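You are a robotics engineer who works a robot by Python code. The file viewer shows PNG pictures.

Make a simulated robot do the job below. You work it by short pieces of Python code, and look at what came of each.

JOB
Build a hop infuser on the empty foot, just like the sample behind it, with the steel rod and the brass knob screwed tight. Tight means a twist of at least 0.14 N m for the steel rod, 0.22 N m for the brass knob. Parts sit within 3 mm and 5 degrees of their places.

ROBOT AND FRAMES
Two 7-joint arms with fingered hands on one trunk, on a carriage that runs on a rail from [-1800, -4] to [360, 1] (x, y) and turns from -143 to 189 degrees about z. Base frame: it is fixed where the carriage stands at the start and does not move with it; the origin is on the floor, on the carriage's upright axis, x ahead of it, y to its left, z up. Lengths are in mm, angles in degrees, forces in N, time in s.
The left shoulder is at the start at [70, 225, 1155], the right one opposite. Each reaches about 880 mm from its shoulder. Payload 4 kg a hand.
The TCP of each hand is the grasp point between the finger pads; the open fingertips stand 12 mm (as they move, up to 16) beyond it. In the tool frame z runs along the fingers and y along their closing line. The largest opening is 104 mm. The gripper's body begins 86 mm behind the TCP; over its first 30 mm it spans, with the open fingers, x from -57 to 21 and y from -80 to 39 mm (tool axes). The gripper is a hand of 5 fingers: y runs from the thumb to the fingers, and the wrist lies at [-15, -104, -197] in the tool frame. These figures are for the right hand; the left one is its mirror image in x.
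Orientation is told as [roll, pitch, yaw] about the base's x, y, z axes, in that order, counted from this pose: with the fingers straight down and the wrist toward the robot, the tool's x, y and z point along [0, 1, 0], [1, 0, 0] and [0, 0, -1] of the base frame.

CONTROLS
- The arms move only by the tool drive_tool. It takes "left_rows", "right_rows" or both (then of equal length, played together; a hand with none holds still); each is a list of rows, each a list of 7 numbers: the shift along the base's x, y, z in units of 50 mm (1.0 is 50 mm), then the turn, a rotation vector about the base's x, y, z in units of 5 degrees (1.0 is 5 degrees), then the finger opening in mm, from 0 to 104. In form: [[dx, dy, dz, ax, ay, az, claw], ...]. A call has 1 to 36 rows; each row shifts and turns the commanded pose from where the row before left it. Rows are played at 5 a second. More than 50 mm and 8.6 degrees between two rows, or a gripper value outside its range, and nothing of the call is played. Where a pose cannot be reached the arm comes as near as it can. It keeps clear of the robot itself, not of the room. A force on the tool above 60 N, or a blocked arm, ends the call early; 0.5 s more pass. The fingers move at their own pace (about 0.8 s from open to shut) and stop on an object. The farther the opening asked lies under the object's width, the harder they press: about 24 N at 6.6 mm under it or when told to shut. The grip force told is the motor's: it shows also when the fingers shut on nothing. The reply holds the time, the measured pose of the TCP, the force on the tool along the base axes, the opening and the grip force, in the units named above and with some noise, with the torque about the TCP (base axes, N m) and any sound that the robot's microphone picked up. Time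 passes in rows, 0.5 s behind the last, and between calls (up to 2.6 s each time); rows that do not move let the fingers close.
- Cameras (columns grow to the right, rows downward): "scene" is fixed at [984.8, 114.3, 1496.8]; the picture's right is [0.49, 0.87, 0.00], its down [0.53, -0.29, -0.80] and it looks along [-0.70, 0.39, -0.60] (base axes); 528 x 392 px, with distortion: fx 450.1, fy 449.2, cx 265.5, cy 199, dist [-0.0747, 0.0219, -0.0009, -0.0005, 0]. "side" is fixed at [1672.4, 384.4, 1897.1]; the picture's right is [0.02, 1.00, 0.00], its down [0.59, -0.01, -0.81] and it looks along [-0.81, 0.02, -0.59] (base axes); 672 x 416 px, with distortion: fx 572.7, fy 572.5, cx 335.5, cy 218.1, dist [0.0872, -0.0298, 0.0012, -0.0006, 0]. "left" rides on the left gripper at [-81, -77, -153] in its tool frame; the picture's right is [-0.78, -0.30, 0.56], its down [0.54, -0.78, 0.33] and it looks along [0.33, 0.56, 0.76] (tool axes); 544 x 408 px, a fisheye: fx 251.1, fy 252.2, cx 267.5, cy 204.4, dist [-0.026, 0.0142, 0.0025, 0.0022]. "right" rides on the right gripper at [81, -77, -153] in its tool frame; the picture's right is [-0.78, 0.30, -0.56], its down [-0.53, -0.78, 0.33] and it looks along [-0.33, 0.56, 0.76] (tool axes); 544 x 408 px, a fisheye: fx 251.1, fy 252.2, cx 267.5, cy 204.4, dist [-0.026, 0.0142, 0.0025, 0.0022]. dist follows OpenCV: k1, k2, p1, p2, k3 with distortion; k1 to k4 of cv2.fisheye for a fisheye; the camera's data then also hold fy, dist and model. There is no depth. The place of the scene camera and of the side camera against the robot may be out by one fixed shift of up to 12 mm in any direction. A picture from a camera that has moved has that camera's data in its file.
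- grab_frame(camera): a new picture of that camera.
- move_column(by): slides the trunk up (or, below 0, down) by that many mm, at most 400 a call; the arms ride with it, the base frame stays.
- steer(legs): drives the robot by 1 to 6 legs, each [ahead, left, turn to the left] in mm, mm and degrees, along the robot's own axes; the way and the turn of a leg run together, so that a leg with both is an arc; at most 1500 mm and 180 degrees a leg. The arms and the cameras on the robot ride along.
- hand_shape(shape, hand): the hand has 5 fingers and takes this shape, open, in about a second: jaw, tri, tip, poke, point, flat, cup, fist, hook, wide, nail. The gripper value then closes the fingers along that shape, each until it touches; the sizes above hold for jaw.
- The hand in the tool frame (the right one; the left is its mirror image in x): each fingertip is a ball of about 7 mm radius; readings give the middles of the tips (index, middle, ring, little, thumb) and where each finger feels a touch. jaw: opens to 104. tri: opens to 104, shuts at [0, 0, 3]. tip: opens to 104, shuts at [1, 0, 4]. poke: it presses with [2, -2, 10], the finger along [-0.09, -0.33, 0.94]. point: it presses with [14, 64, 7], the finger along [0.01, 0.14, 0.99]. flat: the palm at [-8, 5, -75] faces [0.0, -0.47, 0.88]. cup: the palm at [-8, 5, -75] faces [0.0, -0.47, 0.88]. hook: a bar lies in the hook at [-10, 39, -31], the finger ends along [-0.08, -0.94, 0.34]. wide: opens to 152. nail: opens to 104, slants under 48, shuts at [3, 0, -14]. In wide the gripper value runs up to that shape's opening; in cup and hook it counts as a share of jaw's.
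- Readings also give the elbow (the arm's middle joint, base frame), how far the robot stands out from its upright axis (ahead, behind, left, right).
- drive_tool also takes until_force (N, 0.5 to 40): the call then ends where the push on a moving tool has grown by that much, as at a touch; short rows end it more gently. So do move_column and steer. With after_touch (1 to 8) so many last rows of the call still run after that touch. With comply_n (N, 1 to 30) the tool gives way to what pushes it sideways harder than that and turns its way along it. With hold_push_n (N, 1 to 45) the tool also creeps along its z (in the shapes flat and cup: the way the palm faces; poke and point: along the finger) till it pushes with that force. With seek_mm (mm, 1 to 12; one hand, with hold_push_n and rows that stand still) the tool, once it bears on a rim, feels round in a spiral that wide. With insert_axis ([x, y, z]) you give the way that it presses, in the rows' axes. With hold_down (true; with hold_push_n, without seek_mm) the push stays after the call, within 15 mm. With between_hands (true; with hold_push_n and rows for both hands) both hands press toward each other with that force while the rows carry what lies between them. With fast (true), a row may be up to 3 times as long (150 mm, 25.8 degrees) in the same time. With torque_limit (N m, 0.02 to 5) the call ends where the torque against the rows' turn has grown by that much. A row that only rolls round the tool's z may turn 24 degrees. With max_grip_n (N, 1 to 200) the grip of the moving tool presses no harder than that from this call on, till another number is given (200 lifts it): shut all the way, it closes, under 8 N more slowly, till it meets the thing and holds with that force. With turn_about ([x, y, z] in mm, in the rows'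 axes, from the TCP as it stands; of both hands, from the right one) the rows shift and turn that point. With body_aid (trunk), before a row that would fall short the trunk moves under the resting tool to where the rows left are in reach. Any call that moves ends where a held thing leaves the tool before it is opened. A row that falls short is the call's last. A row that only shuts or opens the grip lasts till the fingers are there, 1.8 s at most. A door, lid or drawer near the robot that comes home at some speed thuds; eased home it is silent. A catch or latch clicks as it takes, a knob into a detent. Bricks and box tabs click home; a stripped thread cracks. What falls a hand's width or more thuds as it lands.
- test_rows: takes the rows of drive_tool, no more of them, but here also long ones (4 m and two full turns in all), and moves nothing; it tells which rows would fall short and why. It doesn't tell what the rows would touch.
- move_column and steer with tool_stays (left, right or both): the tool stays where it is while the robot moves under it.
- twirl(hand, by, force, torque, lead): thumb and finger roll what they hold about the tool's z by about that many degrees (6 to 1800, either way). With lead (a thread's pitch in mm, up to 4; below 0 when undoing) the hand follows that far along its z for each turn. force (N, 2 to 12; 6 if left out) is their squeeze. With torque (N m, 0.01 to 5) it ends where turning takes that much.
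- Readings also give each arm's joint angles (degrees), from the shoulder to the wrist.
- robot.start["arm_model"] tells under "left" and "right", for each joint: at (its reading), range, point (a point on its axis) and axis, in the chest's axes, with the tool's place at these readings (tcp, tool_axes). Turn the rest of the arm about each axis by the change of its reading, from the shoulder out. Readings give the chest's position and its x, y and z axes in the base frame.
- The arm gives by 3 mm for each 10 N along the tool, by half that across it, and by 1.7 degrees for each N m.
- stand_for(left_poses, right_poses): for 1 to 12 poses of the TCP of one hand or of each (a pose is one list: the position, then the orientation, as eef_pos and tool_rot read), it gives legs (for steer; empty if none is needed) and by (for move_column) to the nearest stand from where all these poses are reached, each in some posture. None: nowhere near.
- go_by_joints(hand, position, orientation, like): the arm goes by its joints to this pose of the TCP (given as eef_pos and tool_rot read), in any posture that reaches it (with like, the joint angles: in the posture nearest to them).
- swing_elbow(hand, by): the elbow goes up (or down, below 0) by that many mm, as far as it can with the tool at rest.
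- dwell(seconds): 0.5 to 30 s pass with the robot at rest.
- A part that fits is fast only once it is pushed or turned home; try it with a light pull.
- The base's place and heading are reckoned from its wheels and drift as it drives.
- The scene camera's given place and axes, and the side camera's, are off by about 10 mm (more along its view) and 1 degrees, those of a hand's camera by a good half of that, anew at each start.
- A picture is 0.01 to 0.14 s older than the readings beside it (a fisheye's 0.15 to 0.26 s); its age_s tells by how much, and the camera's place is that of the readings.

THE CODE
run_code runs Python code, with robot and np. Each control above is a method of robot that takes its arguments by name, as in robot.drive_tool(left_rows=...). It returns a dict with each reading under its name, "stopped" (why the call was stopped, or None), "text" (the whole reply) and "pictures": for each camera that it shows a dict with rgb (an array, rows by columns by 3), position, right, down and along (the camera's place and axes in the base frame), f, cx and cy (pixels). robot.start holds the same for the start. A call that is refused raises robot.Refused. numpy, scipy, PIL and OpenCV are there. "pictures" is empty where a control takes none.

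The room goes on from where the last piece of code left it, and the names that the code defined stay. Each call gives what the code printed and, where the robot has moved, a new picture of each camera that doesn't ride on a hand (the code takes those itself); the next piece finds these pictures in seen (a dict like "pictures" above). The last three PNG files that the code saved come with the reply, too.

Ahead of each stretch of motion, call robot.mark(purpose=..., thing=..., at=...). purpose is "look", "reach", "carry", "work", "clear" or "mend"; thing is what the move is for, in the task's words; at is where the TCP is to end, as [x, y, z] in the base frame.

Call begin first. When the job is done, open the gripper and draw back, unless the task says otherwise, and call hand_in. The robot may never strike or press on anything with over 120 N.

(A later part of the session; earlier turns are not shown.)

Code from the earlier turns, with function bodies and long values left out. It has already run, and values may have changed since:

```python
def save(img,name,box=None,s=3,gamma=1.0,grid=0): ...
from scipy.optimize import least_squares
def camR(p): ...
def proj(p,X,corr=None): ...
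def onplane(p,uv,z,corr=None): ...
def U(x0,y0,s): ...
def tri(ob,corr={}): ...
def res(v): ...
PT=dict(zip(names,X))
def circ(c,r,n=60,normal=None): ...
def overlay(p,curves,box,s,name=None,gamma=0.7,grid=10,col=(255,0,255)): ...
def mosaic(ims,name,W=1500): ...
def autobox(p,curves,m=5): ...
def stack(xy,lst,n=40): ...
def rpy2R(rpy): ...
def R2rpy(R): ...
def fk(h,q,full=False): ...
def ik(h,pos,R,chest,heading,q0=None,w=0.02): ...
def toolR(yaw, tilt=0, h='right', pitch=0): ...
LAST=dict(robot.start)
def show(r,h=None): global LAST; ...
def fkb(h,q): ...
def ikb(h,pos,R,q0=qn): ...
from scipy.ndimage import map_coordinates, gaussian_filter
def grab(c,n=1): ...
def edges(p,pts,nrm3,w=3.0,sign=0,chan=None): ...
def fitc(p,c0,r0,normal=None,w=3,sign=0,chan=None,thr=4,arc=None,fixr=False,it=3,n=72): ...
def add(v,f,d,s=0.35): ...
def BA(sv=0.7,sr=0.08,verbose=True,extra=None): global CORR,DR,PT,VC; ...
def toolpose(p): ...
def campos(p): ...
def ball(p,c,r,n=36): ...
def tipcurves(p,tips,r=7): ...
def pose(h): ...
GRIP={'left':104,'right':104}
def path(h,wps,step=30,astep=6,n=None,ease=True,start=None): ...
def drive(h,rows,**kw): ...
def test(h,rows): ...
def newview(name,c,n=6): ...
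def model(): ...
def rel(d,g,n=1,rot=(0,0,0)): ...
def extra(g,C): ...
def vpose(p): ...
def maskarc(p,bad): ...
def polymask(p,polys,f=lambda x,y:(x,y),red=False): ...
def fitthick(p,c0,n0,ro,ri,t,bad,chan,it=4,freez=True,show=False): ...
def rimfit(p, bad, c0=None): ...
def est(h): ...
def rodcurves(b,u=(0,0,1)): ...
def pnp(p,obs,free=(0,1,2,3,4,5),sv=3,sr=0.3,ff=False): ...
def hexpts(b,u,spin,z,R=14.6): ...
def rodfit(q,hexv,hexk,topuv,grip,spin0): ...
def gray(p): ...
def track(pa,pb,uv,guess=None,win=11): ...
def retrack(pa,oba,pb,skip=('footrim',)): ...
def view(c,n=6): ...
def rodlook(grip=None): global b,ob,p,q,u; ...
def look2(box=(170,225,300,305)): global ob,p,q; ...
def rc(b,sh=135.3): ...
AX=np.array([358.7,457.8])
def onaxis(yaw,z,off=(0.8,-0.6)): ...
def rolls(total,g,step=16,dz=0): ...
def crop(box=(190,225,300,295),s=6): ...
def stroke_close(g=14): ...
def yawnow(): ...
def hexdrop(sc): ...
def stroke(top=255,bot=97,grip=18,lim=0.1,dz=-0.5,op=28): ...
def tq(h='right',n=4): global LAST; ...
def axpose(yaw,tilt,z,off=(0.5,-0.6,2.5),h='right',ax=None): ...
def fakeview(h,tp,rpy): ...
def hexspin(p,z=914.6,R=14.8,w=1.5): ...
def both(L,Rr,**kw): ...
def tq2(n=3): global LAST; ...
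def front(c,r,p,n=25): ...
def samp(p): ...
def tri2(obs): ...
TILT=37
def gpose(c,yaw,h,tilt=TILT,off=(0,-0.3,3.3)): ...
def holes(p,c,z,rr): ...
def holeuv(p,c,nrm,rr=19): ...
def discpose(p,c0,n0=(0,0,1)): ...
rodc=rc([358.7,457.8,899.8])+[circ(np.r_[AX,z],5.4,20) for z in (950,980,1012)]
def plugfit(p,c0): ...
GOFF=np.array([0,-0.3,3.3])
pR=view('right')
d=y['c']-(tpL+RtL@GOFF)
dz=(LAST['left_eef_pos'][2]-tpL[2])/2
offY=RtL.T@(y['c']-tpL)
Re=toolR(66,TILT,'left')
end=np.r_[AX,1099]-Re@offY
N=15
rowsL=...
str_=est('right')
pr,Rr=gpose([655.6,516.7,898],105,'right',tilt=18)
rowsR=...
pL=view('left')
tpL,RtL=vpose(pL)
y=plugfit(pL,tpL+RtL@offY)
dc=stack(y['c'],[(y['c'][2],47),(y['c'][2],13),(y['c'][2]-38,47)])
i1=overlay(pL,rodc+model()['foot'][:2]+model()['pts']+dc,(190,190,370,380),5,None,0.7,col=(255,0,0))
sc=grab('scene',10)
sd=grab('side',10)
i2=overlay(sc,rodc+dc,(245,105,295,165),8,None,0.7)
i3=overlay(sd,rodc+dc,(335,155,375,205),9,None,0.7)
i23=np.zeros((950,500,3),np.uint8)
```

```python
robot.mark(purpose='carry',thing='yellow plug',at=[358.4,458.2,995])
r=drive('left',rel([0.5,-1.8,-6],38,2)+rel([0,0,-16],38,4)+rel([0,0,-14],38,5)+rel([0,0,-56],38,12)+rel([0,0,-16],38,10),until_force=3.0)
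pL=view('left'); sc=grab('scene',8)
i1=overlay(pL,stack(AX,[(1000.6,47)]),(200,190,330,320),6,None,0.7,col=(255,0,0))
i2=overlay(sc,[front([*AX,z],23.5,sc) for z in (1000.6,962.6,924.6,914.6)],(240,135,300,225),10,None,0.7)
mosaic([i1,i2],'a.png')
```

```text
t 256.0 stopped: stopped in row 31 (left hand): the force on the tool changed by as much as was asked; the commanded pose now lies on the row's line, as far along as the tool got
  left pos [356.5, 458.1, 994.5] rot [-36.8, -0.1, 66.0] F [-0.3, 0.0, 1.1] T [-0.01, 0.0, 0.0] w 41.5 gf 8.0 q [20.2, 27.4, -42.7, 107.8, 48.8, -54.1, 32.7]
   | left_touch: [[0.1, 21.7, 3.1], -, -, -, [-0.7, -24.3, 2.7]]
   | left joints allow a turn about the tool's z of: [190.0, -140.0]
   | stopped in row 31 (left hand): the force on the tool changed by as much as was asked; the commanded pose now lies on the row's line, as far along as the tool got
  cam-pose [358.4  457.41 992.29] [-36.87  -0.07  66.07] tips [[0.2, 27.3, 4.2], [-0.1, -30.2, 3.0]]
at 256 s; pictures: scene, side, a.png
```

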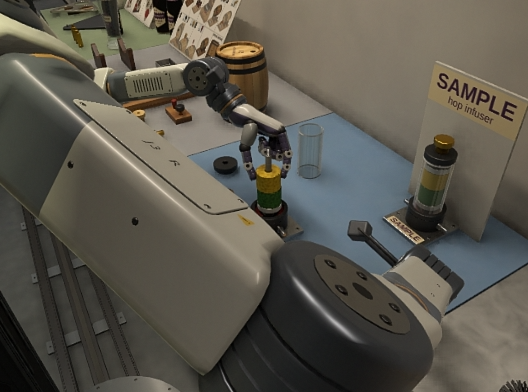

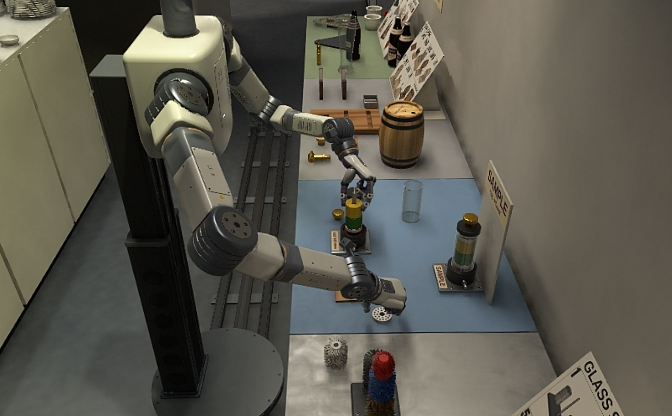

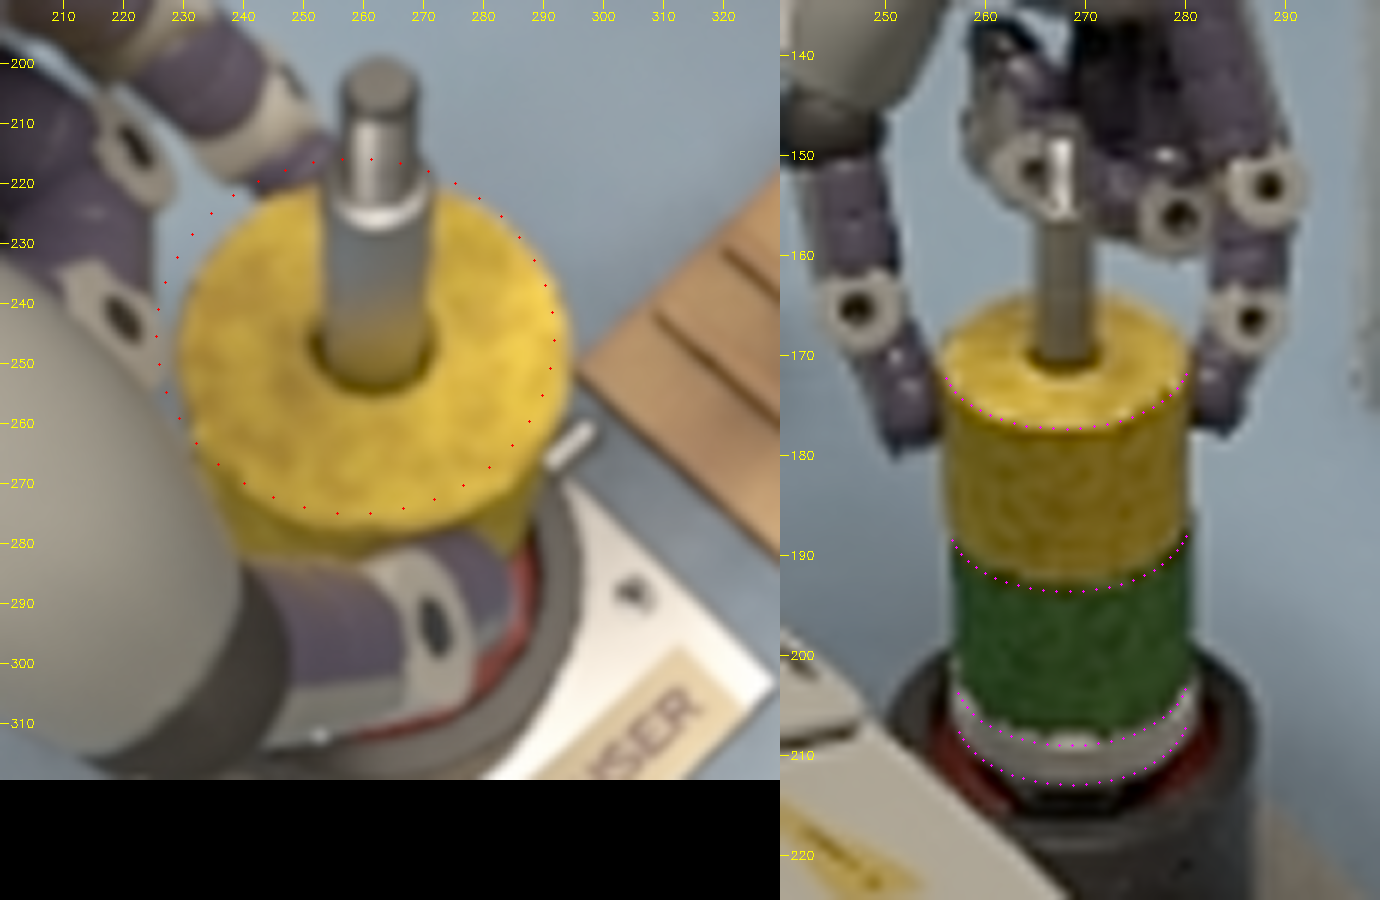

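```python
pR=view('right'); tpR,RtR=vpose(pR)
c,nn,k=discpose(pR,PT['sieveA']); f=fitc(pR,PT['sieveA'],6.5,sign=1,w=4); print(c,nn,k,f['c'])
mid=tpR+RtR@np.array([0,-0.7,3.4]); d=np.r_[f['c'][:2]-mid[:2],0]; print('shift',d)
robot.mark(purpose='reach',thing='sieve disc',at=[float(x) for x in tpR+d+[0,0,-29]])
r=drive('right',rel(d+[0,0,-22],60,5)+rel([0,0,-12],60,12),until_force=2.0)
pR=view('right'); tpR,RtR=vpose(pR)
f=fitc(pR,f['c'],6.5,sign=1,w=4); print(f['c'],f['r'],'in tool',RtR.T@(f['c']-tpR))
overlay(pR,stack(f['c'],[(868.4,48),(868.4,13)],60)+tipcurves(pR,np.array(r['right_fingertips'])[[0,4]],6.5),(205,185,330,320),6,'a.png',0.8)
```

```text
[653.42 515.37 869.66] [0.01 0.01 1.  ] 16 [653.7  515.83 868.55]
shift [-0.71  2.4   0.  ]
t 259.5 stopped: stopped in row 15 (right hand): the force on the tool changed by as much as was asked; the commanded pose now lies on the row's line, as far along as the tool got
  right pos [656.5, 515.6, 872.0] rot [18.2, -0.1, 105.2] F [-1.1, 0.4, 0.4] T [-0.02, -0.01, -0.05] w 59.6 gf 0.1 q [45.6, 61.3, -85.1, 82.9, 98.7, -15.5, -6.8]
   | left_touch: [[0.2, 21.7, 2.7], -, -, -, [-0.9, -23.6, 3.6]]
   | right joints allow a turn about the tool's z of: [0.0, 0.0]
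   | stopped in row 15 (right hand): the force on the tool changed by as much as was asked; the commanded pose now lies on the row's line, as far along as the tool got
  cam-pose [655.5  517.17 871.85] [ 18.21  -0.15 105.13] tips [[0.1, 37.2, 3.7], [0.2, -38.0, 2.6]]
[654.39 515.87 868.55] 6.6275676438918385 in tool [ 0.32 -0.97  3.57]
at 259 s; pictures: scene, side, a.png
```

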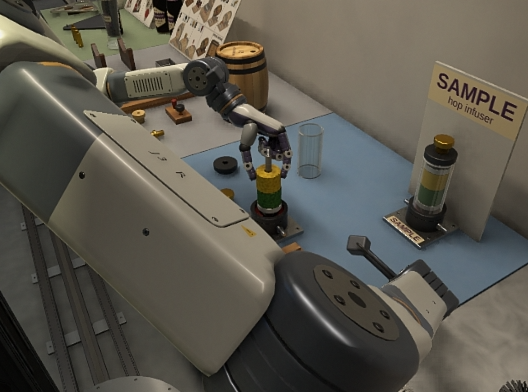

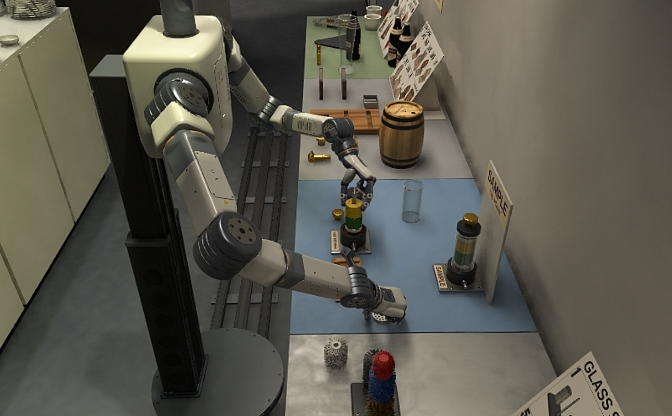

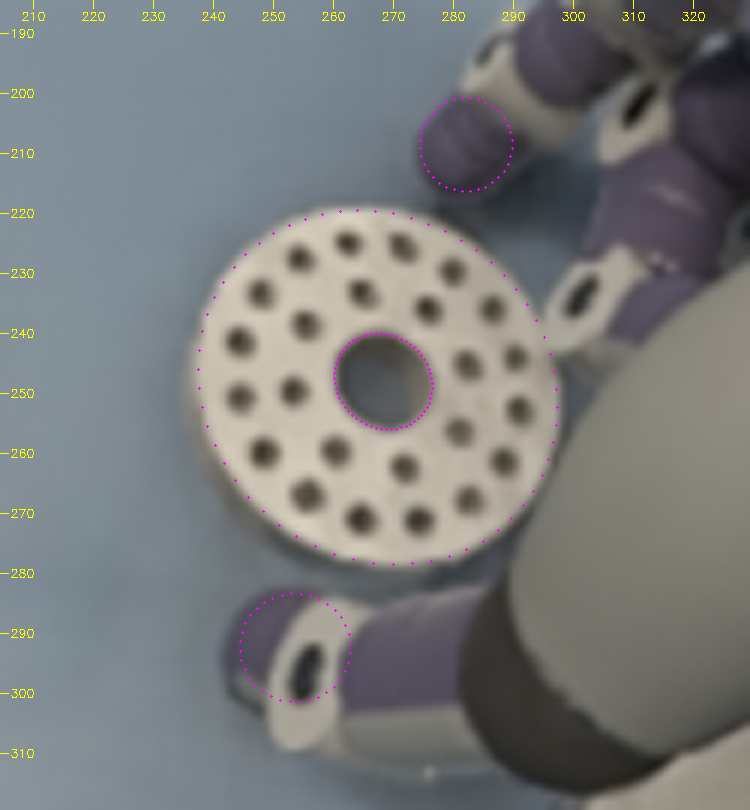

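```python
robot.mark(purpose='reach',thing='sieve disc',at=[655.5,516.5,871])
r=both(rel([0,0,0],62,4),rel([0,0,-0.9],56,1)+rel([0,0,0],38,3),max_grip_n=7)
pR=view('right'); tpR,RtR=vpose(pR); c,nn,k=discpose(pR,f['c']); offA=RtR.T@(c-tpR); print(c,nn,k,'in tool',offA)
save(pR['f32'],'a.png',(205,185,330,320),5,0.8,10)
```

```text
t 261.6 stopped: None
  left pos [356.4, 457.9, 994.6] rot [-36.8, 0.0, 66.0] F [-0.8, -0.3, -0.4] T [0.01, -0.02, 0.0] w 61.6 gf 0.0 q [20.2, 27.4, -42.7, 107.8, 48.8, -54.1, 32.7]
  right pos [657.8, 516.1, 872.1] rot [18.2, -0.1, 105.2] F [0.2, -0.7, 2.7] T [0.02, 0.01, -0.01] w 42.7 gf 6.8 q [45.4, 61.4, -84.9, 82.8, 99.1, -15.6, -7.2]
   | left_mean force: [-0.1, 0.0, 0.14]
   | right_mean force: [0.11, -0.38, 2.66]
   | right_touch: [[0.1, 23.8, 6.0], -, -, -, [-1.8, -26.6, 5.1]]
   | left joints allow a turn about the tool's z of: [190.0, -140.0]
   | right joints allow a turn about the tool's z of: [0.0, 0.0]
  cam-pose left [358.4  457.15 992.37] [-36.88  -0.05  66.07] tips [[0.2, 38.2, 4.0], [-0.3, -39.1, 3.8]]
  cam-pose right [656.74 516.6  872.49] [ 18.16  -0.08 105.1 ] tips [[0.3, 27.3, 4.4], [1.0, -30.8, 2.8]]
[655.12 514.83 868.9 ] [-0.01  0.    1.  ] 16 in tool [ 0.81 -1.29  4.03]
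at 262 s; pictures: scene, side, a.png
```

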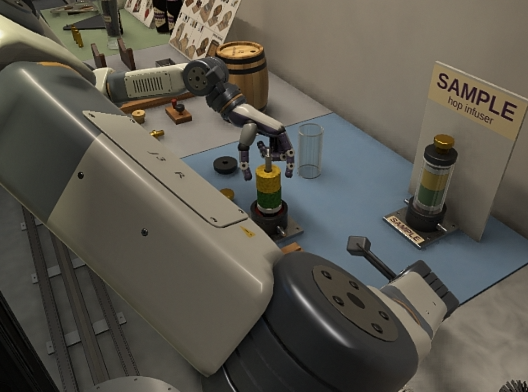

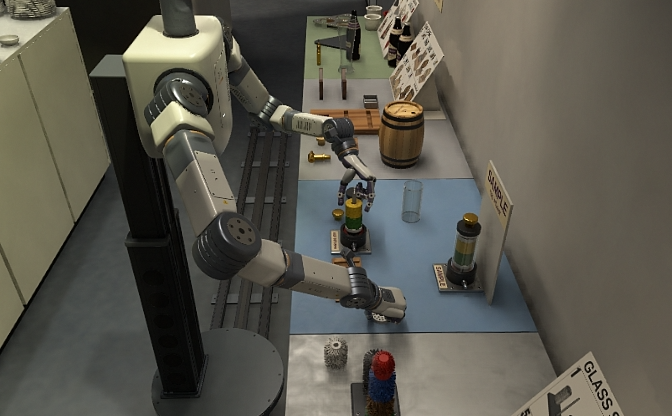

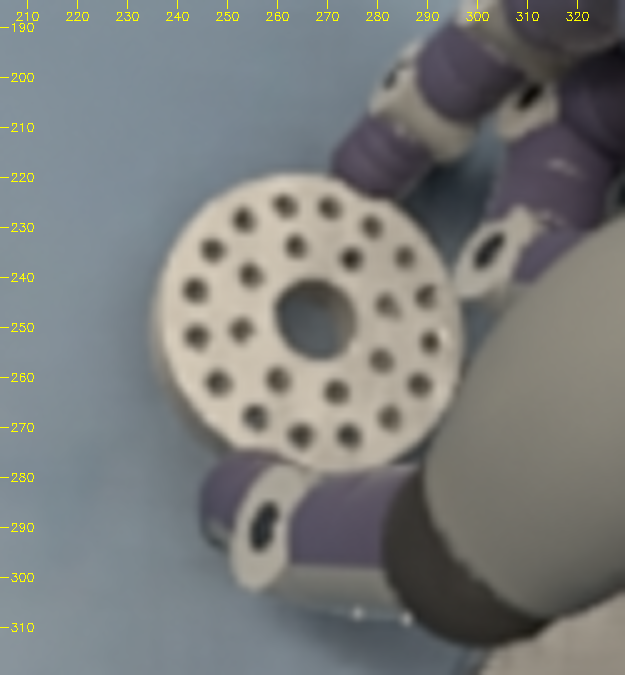

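```python
Re=toolR(120,20); end=np.r_[AX,1071]-Re@offA; N=18
rowsR=rel([0,0,4],38,1)+path('right',[(tpR+[-5,-1,45],None,38),([545,496,1040],toolR(112,18),38),([410,470,1080],toolR(118,18),38),(end+[14,3,3],toolR(120,18),38),(np.r_[AX,1071]-toolR(120,18)@offA,toolR(120,18),38)],start=(est('right')[0]+[0,0,3.2],RtR),n=N-1)+rel([0,0,0],38,2)
stl=est('left'); TU=PT['tubetop'].copy()
rowsL=path('left',[(stl[0]+[-42,19,8],None,64),([262,560,1040],toolR(68,20,'left'),76),([237,634,1035],toolR(70,3,'left'),84),([TU[0],TU[1],1018],toolR(70,0,'left'),84)],start=stl,n=N-3)+rel([0,0,0],84,5)
print(np.abs(np.array(rowsL)).max(0),np.abs(np.array(rowsR)).max(0),len(rowsL),len(rowsR))
print(robot.test_rows(left_rows=rowsL,right_rows=rowsR)['text'])
robot.mark(purpose='carry',thing='sieve disc',at=[float(x) for x in end])
r=both(rowsL,rowsR)
pR=view('right'); tpR,RtR=vpose(pR); c,nn,k=discpose(pR,tpR+RtR@offA); print(c,nn,k,'in tool',RtR.T@(c-tpR))
dc=[circ(c,24,40,nn),circ(c,6.5,20,nn)]
i1=overlay(pR,rodc[:2]+model()['foot'][:2]+model()['pts']+dc,(150,190,330,380),5,None,0.7,col=(255,0,0))
sc=grab('scene',10); sd=grab('side',10)
i2=overlay(sc,rodc+dc,(245,120,295,170),10,None,0.7); i3=overlay(sd,rodc+dc,(335,160,375,205),10,None,0.7)
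i23=np.zeros((950,500,3),np.uint8); i23[:500]=i2; i23[500:950,:400]=i3
mosaic([i1,i23],'a.png')
pL=view('left'); overlay(pL,stack(TU,[(976.3,58),(859.5,58)],60)+rodc[:2]+dc,(200,170,520,408),4,'b.png',0.8)
```

```text
[ 0.32  0.39  0.2   0.28  0.74  0.09 84.  ] [ 0.55  0.11  0.49  0.    0.01  0.25 38.  ] 20 20
every row is in reach
left fingertips at the last pose, as now bent (base frame): [[248.0, 677.0, 1014.0], [225.0, 641.0, 1065.0], [209.0, 643.0, 1073.0], [199.0, 646.0, 1080.0], [222.0, 605.0, 1015.0]]
right fingertips at the last pose, as now bent (base frame): [[344.0, 483.0, 1070.0], [382.0, 469.0, 1118.0], [398.0, 475.0, 1121.0], [410.0, 480.0, 1123.0], [373.0, 432.0, 1071.0]]
t 265.8 stopped: None
  left pos [234.9, 641.1, 1018.2] rot [-0.2, -0.1, 69.9] F [0.5, 0.9, -0.1] T [0.0, 0.05, -0.02] w 83.6 gf 0.1 q [45.3, 25.8, -48.9, 87.2, 34.7, -67.5, 23.6]
  right pos [360.1, 460.7, 1076.3] rot [18.0, 0.0, 120.3] F [0.0, 0.4, 0.2] T [0.01, -0.01, -0.03] w 42.6 gf 7.3 q [65.1, 42.6, -82.7, 119.3, 51.1, -53.5, 57.2]
   | left_mean force: [0.35, -0.32, -0.33]
   | right_mean force: [0.24, 0.16, -0.68]
   | right_touch: [[1.3, 22.3, 4.0], -, -, -, [0.4, -25.5, 2.9]]
   | left joints allow a turn about the tool's z of: [100.0, -130.0]
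   | right joints allow a turn about the tool's z of: [120.0, -210.0]
  cam-pose left [ 235.26  641.41 1017.26] [-0.23 -0.21 69.96] tips [[1.0, 48.6, 4.0], [0.3, -50.1, 3.5]]
  cam-pose right [ 357.86  462.26 1074.45] [ 18.13  -0.04 120.09] tips [[0.3, 27.3, 4.4], [1.0, -30.8, 2.8]]
[ 356.57  460.2  1071.06] [0.01 0.   1.  ] 16 in tool [ 0.99 -1.14  3.89]
at 266 s; pictures: scene, side, a.png, b.png
```

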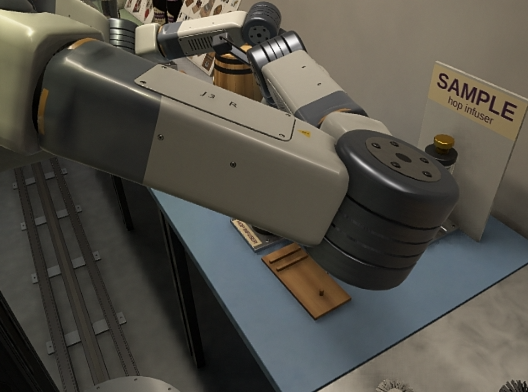

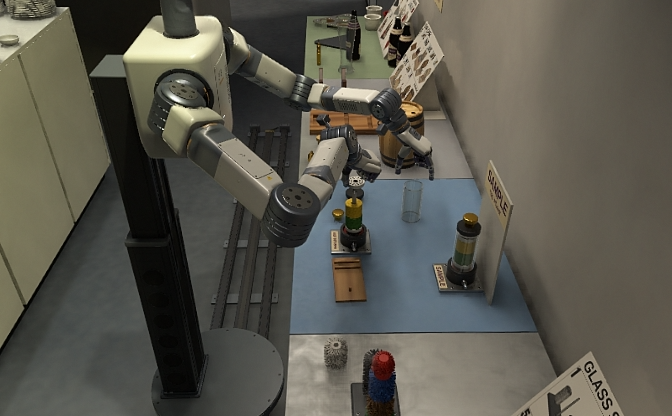

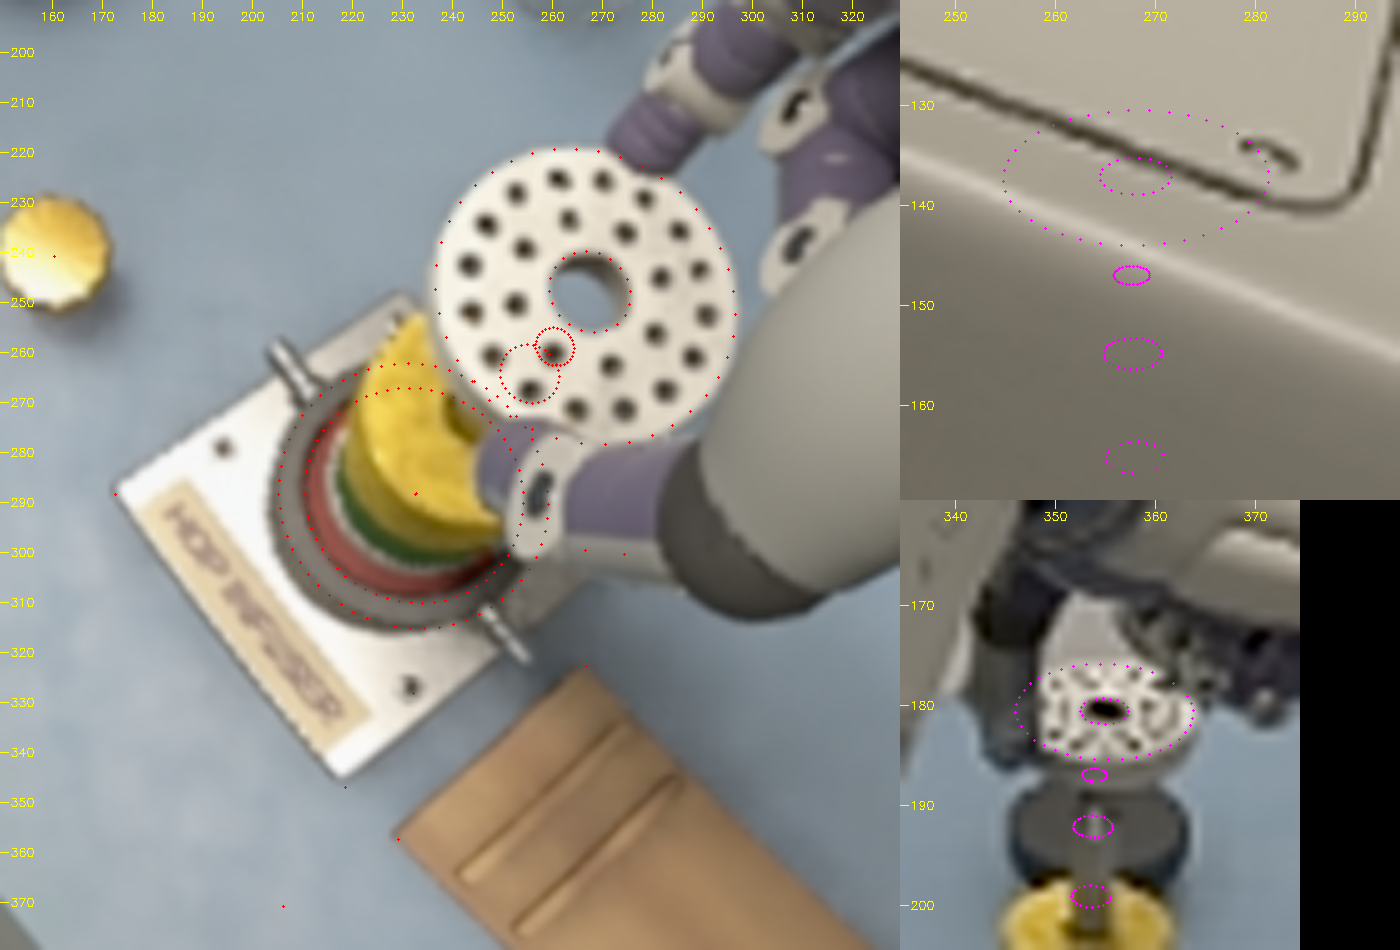

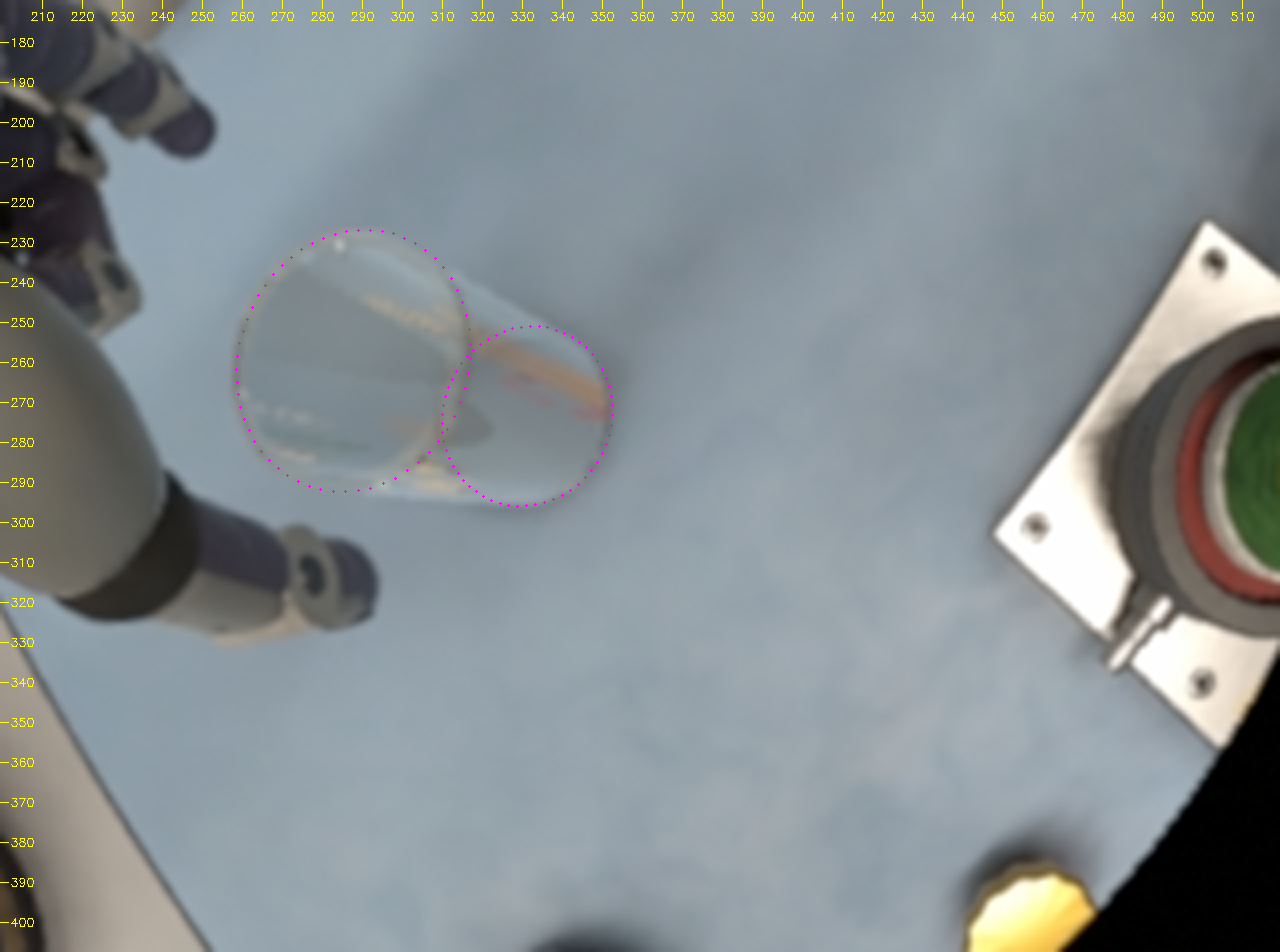

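```python
robot.mark(purpose='carry',thing='sieve disc',at=[360,459.5,1014.5])
r=drive('right',rel([0.6,-2.1,-6],38,2)+rel([0,0,-15],38,4)+rel([0,0,-12],38,5)+rel([0,0,-21],38,5)+rel([0,0,-12],38,8),until_force=2.5)
pR=view('right'); tpR,RtR=vpose(pR); c,nn,k=discpose(pR,tpR+RtR@offA); print(c,nn,k,'in tool',RtR.T@(c-tpR))
i1=overlay(pR,stack(AX,[(1010.6,48)]),(200,190,330,320),6,None,0.7,col=(255,0,0))
sd=grab('side',8); i2=overlay(sd,[front([*AX,z],24,sd) for z in (1010.6,1000.6,962.6)],(335,180,375,235),14,None,0.7)
mosaic([i1,i2],'a.png')
```

```text
t 270.8 stopped: stopped in row 22 (right hand): the force on the tool changed by as much as was asked; the commanded pose now lies on the row's line, as far along as the tool got
  right pos [360.0, 458.9, 1015.4] rot [18.0, 0.0, 120.3] F [0.2, 0.4, 1.2] T [-0.05, -0.01, -0.03] w 42.1 gf 6.8 q [58.2, 41.4, -84.7, 114.8, 43.9, -48.2, 56.5]
   | right_touch: [[1.0, 23.1, 4.4], -, -, -, [-0.6, -24.7, 3.1]]
   | right joints allow a turn about the tool's z of: [130.0, -20.0]
   | stopped in row 22 (right hand): the force on the tool changed by as much as was asked; the commanded pose now lies on the row's line, as far along as the tool got
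  cam-pose [ 358.43  459.97 1014.7 ] [ 18.14   0.06 120.13] tips [[0.3, 27.3, 4.4], [0.6, -30.7, 2.6]]
[ 357.39  458.22 1010.6 ] [ 0.02 -0.01  1.  ] 15 in tool [ 0.41 -0.99  4.46]
at 271 s; pictures: scene, side, a.png
```

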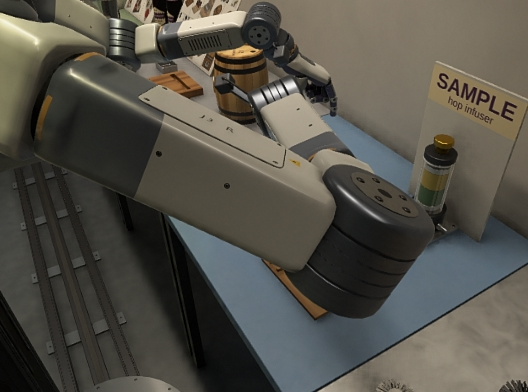

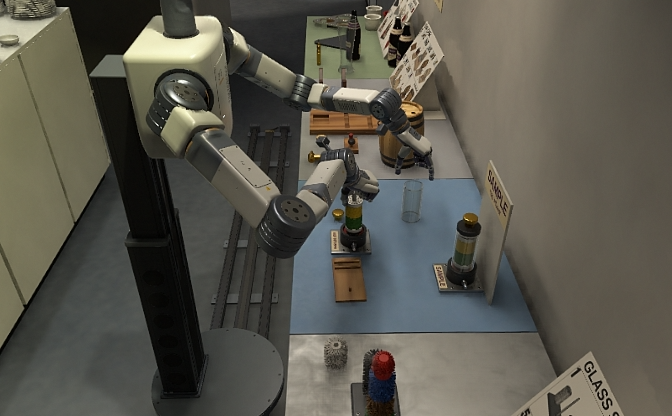

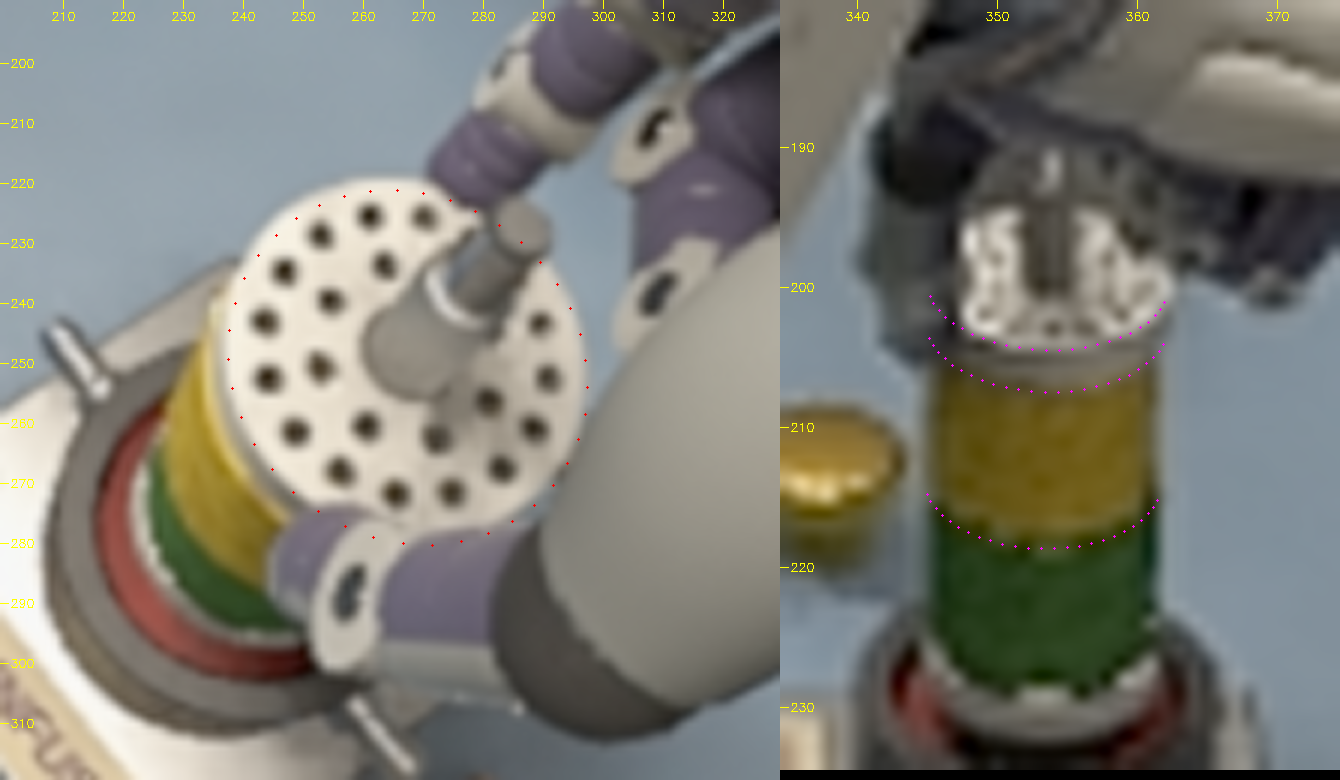

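```python
robot.mark(purpose='clear',thing='sieve disc',at=[545,470,990])
str_=est('right'); GRIP['right']=62
rows=rel([0,0,0],62,2)+path('right',[(str_[0]+[42,24,5],None,62),([545,472,992],toolR(140,10),62)],start=str_,step=28)
test('right',rows)
r=drive('right',rows)
robot.mark(purpose='reach',thing='glass tube',at=[235.4,641.4,965])
r=show(robot.hand_shape(shape='tri',hand='left'),'left'); print(r['left_fingertips']); GRIP['left']=104
pL=view('left'); pR=view('right')
overlay(pL,stack(TU,[(976.3,58),(976.3,52),(859.5,58)],60)+tipcurves(pL,np.array(r['left_fingertips'])[[0,1,4]],6.5),(200,170,370,350),6,'a.png',0.8)
overlay(pR,rodc[:2]+stack(AX,[(1010.6,48),(910,74),(910,59.7)]),(140,40,340,240),5,'b.png',0.7)
```

```text
11 rows: every row is in reach
right fingertips at the last pose, as now bent (base frame): [[524.0, 487.0, 987.0], [559.0, 482.0, 1048.0], [572.0, 495.0, 1051.0], [581.0, 505.0, 1054.0], [569.0, 450.0, 988.0]]
t 274.0 stopped: None
  right pos [545.9, 469.5, 991.1] rot [10.2, -0.4, 139.9] F [-0.4, -0.2, 0.3] T [-0.02, 0.03, 0.0] w 63.8 gf 0.1 q [63.5, 63.7, -90.9, 106.9, 89.1, -34.1, -12.0]
   | right joints allow a turn about the tool's z of: [160.0, -170.0]
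  cam-pose [544.86 470.63 990.87] [ 10.22  -0.46 139.71] tips [[-0.2, 37.8, 3.6], [-0.2, -38.4, 3.0]]
t 274.9 stopped: None
  left pos [234.8, 641.1, 1018.0] rot [-0.2, -0.1, 69.9] F [0.2, -0.4, 1.1] T [-0.02, -0.01, 0.02] w 100.4 gf 0.1 q [45.3, 25.8, -48.9, 87.2, 34.7, -67.5, 23.6]
[[-9.2, 59.2, 3.3], [8.8, 53.9, 4.3], [25.0, -7.2, -55.0], [35.7, -7.9, -62.0], [-0.2, -59.0, 2.0]]
at 275 s; pictures: scene, side, a.png, b.png
```

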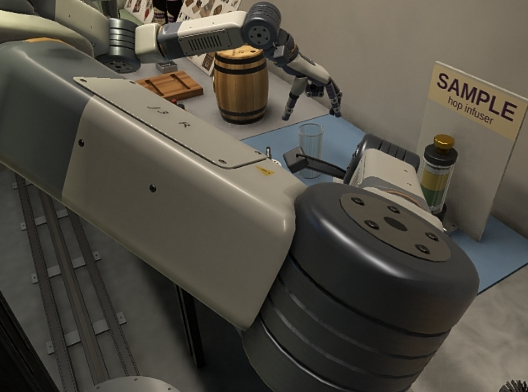

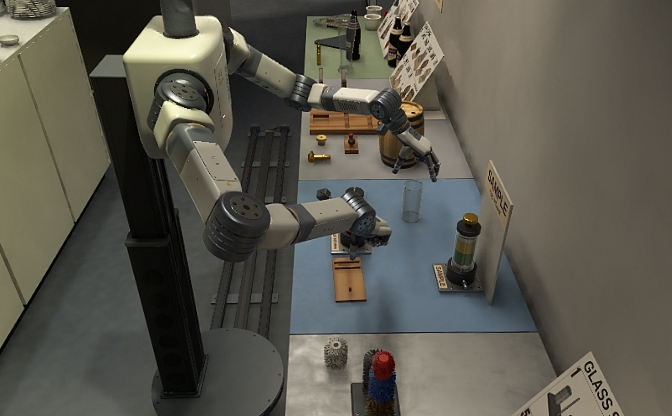

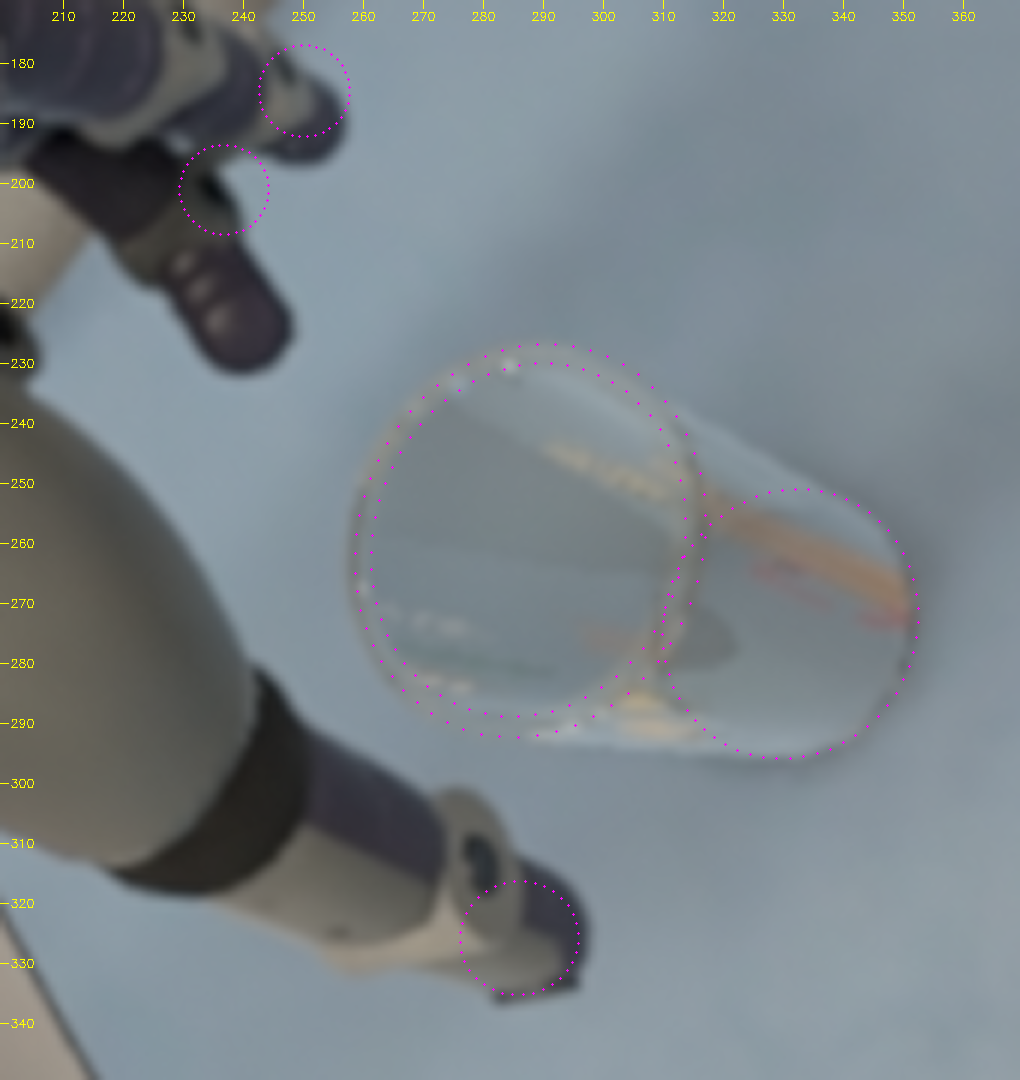

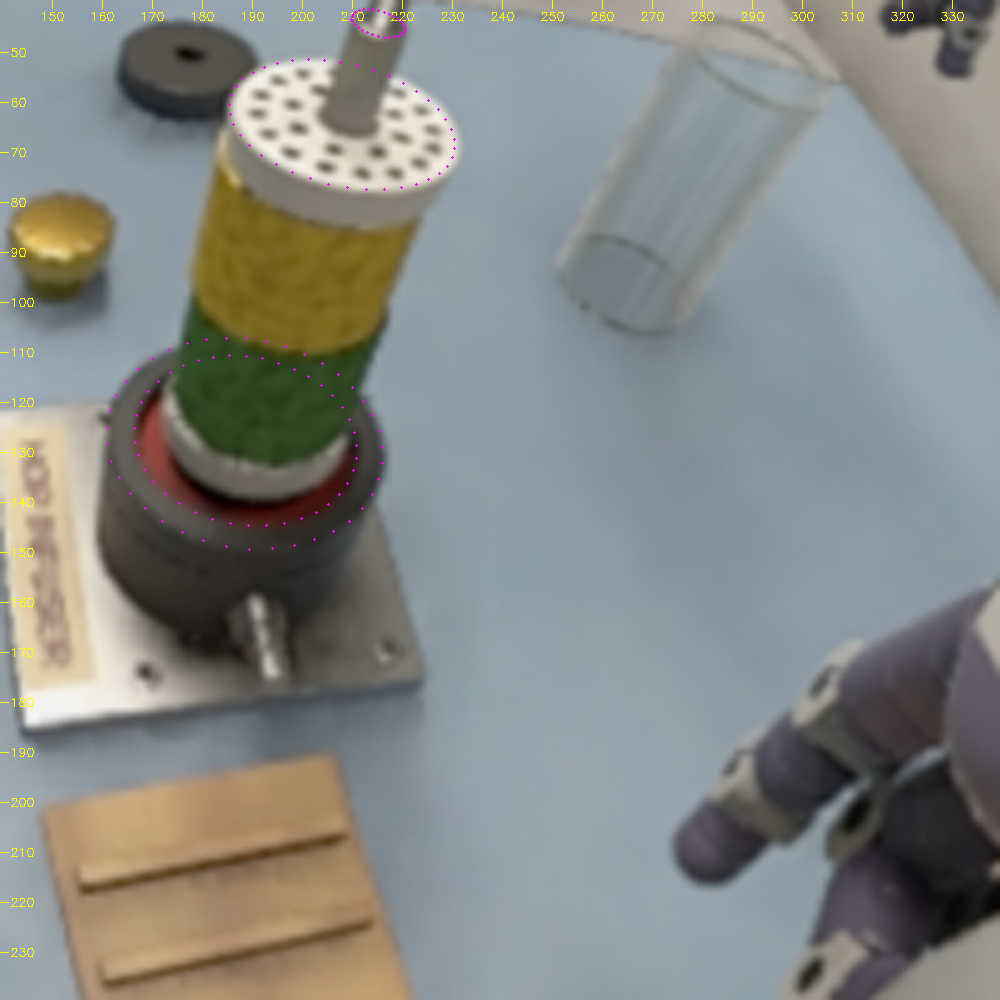

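```python
tpL,RtL=vpose(pL)
a=fitc(pL,[TU[0],TU[1],976.3],27.5,chan=[1,0,-1],sign=0,w=1,thr=0.3,n=120) ; 
def ridge(p,c0,r0,chan=(1,0,-1),w=3.5,bad=None,n=120,normal=None):
    c=np.array(c0,float); r=r0; img=gaussian_filter(p['f32']@np.array(chan,float),0.7)
    for it in range(3):
        pts=circ(c,r,n,normal); uv=proj(p,pts); nr=proj(p,circ(c,r+0.5,n,normal))-uv; nr/=np.linalg.norm(nr,axis=1)[:,None]
        s=np.arange(-w,w+.01,.25); q=uv[:,None]+nr[:,None]*s[None,:,None]; pr=map_coordinates(img,[q[...,1],q[...,0]],order=3)
        pr=pr-(pr[:,:1]+(pr[:,-1:]-pr[:,:1])*np.linspace(0,1,len(s))[None]); wt=np.maximum(pr,0)**2; e=uv+nr*((wt*s).sum(1)/(wt.sum(1)+1e-9))[:,None]
        ok=pr.max(1)>1.5
        if bad is not None: ok&=maskarc(p,bad)(pts,e)
        sol=least_squares(lambda v:((proj(p,circ(c+[v[0],v[1],0],r+v[2],n,normal))-e)*nr).sum(1)[ok],[0,0,0],loss='cauchy',f_scale=0.3)
        c=c+[sol.x[0],sol.x[1],0]; r+=sol.x[2]
    return c,r,ok.sum(),np.median(np.abs(sol.fun))
c,rr,k,md=ridge(pL,[TU[0],TU[1],976.3],27.5); print(c,rr,k,md)
d=np.r_[c[:2],964]-RtL@[0,-0.3,0]-tpL; print(d)
rows=path('left',[(tpL+d*[1,1,0.5],None,80),(tpL+d,toolR(70,0,'left'),72)],start=(tpL,RtL),step=12)+rel([0,0,0],72,2)
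r=drive('left',rows)
pL=view('left'); tpL,RtL=vpose(pL); c,rr,k,md=ridge(pL,c,27.5); print(c,rr,k,md,'in tool',RtL.T@(c-tpL)); print(r['left_fingertips'])
overlay(pL,[circ(c,27.5,60)]+tipcurves(pL,np.array(r['left_fingertips'])[[0,1,4]],6.5),(200,170,350,330),6,'a.png',0.8)
```

```text
[234.33 641.59 976.3 ] 28.186365657140605 116 0.1220467932120828
[ -0.73   0.41 -53.03]
t 277.0 stopped: None
  left pos [233.6, 641.0, 964.7] rot [-0.2, -0.1, 69.9] F [0.2, -0.1, 0.6] T [0.0, 0.0, -0.04] w 72.2 gf 0.1 q [41.7, 24.4, -50.0, 81.9, 32.1, -60.6, 22.5]
   | left_mean force: [-0.06, 0.04, -0.19]
   | right_mean force: [-0.23, -0.02, 0.23]
   | left joints allow a turn about the tool's z of: [90.0, -120.0]
  cam-pose [235.4  641.42 963.72] [-0.29 -0.1  69.91] tips [[-7.7, 42.7, 4.7], [0.5, -44.0, 2.9]]
[235.09 641.64 976.3 ] 27.594069174431883 88 0.18349624487599273 in tool [  0.3    0.13 -12.58]
[[-7.7, 42.7, 4.7], [9.2, 43.0, 4.2], [25.3, -7.5, -56.0], [35.7, -7.9, -62.0], [0.5, -44.0, 2.9]]
at 277 s; pictures: scene, side, a.png
```

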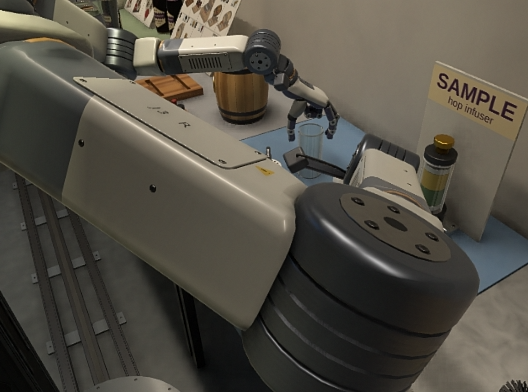

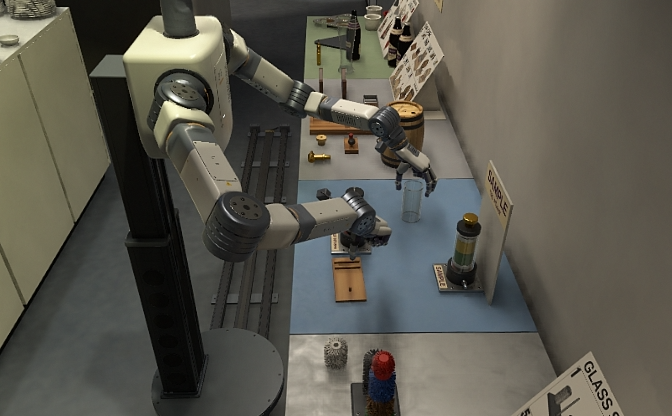

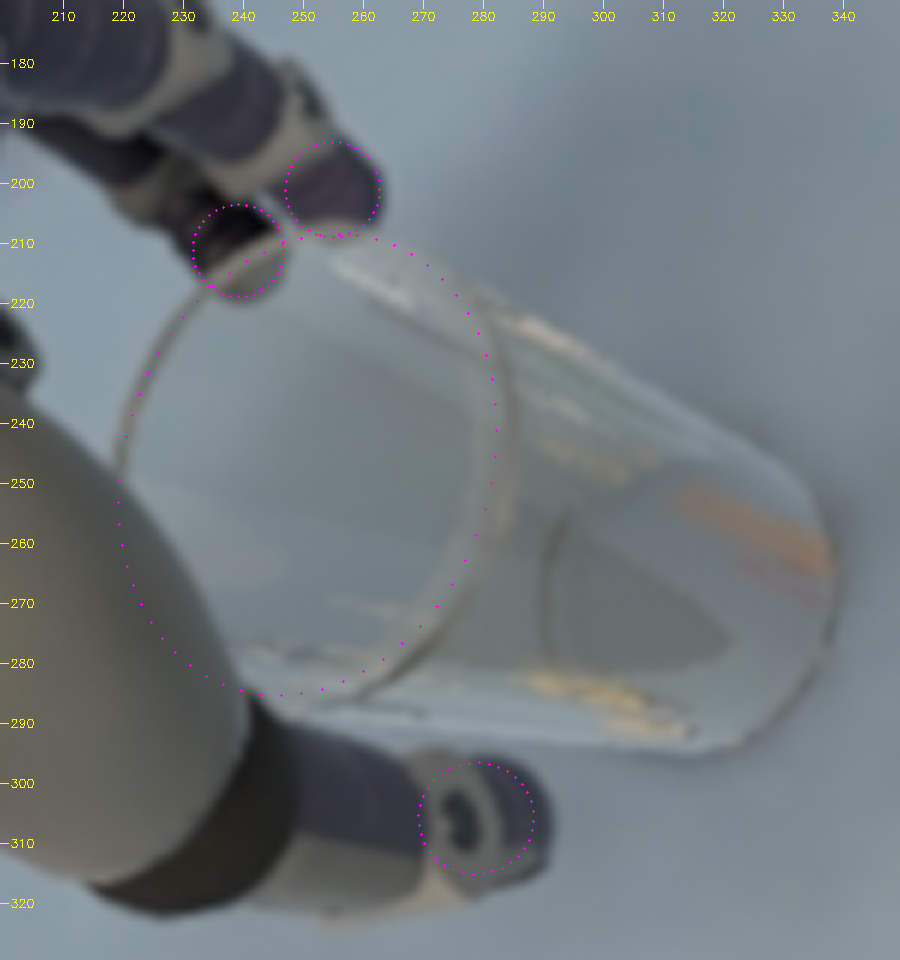

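```python
r=drive('left',rel([0,0,0],46,4),max_grip_n=10); print(r['left_fingertips'])
if r['left_grip_width']>47 and r['left_finger_force']>5:
    rows=path('left',[(tpL+[1,-2,40],None,46),([275,580,1120],toolR(66,0,'left'),46),([340,485,1170],toolR(61,0,'left'),46),([358.7,457.8,1167],toolR(60,0,'left'),46)],start=est('left'),step=24)+rel([0,0,0],46,3)
    test('left',rows)
    robot.mark(purpose='carry',thing='glass tube',at=[358.7,457.8,1167])
    r=drive('left',rows)
    pL=view('left'); tpL,RtL=vpose(pL); c,rr,k,md=ridge(pL,tpL+RtL@[0.3,0,-12.5],27.5); print(c,rr,k,md,'in tool',RtL.T@(c-tpL))
    tc=[circ(c,29,60),circ(c-[0,0,117],29,60)]
    i1=overlay(pL,tc+rodc[:2]+stack(AX,[(1010.6,48),(910,74)])+model()['pts'],(210,190,400,340),6,'a.png',0.8,col=(255,0,0))
    pR=view('right'); sc=grab('scene',10); sd=grab('side',10)
    i2=overlay(pR,tc+rodc[:2],(170,0,290,80),7,None,0.7); i3=overlay(sc,tc+rodc[:2],(240,70,300,160),7,None,0.7); i4=overlay(sd,tc+rodc[:2],(335,135,380,205),9,None,0.7)
    mosaic([i2,i3,i4],'b.png',1700)
```

```text
t 278.5 stopped: None
  left pos [233.3, 641.1, 964.5] rot [-0.2, -0.1, 69.9] F [-0.3, -0.6, -0.4] T [0.02, 0.04, 0.0] w 50.8 gf 10.4 q [41.7, 24.4, -50.0, 81.9, 32.1, -60.6, 22.5]
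   | left_mean force: [-0.22, 0.03, -0.01]
   | left_touch: [[-6.4, 29.0, 4.2], [6.6, 28.2, 3.8], -, -, [0.6, -27.4, 3.6]]
   | right_mean force: [0.09, -0.07, 0.06]
   | left joints allow a turn about the tool's z of: [90.0, -120.0]
  cam-pose [235.11 641.38 963.62] [-0.28 -0.08 69.93] tips [[-8.4, 32.5, 3.9], [-1.0, -32.7, 2.9]]
[[-8.4, 32.5, 3.9], [9.3, 33.2, 3.9], [24.7, -7.1, -62.4], [36.1, -7.3, -69.2], [-1.0, -32.7, 2.9]]
21 rows: every row is in reach
left fingertips at the last pose, as now bent (base frame): [[383.0, 482.0, 1163.0], [367.0, 491.0, 1164.0], [334.0, 464.0, 1231.0], [324.0, 470.0, 1237.0], [342.0, 429.0, 1165.0]]
t 282.8 stopped: None
  left pos [357.9, 456.9, 1166.8] rot [0.4, 0.1, 60.3] F [0.1, -0.5, -0.7] T [-0.03, -0.03, -0.02] w 50.7 gf 9.9 q [52.2, 16.5, -53.2, 123.0, 35.8, -102.9, 43.3]
   | left_mean force: [0.16, 0.18, -0.96]
   | left_touch: [[-6.9, 28.4, 3.8], [7.4, 29.0, 4.6], -, -, [-0.3, -28.1, 3.6]]
   | right_mean force: [0.31, 0.03, -0.27]
   | left joints allow a turn about the tool's z of: [220.0, -110.0]
  cam-pose [ 359.54  457.25 1167.42] [ 0.36  0.07 60.26] tips [[-8.4, 32.5, 3.9], [-1.0, -32.7, 2.9]]
[ 359.57  457.08 1179.92] 28.62413369519696 95 0.14496372671191796 in tool [ -0.04  -0.15 -12.5 ]
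at 283 s; pictures: scene, side, a.png, b.png
```

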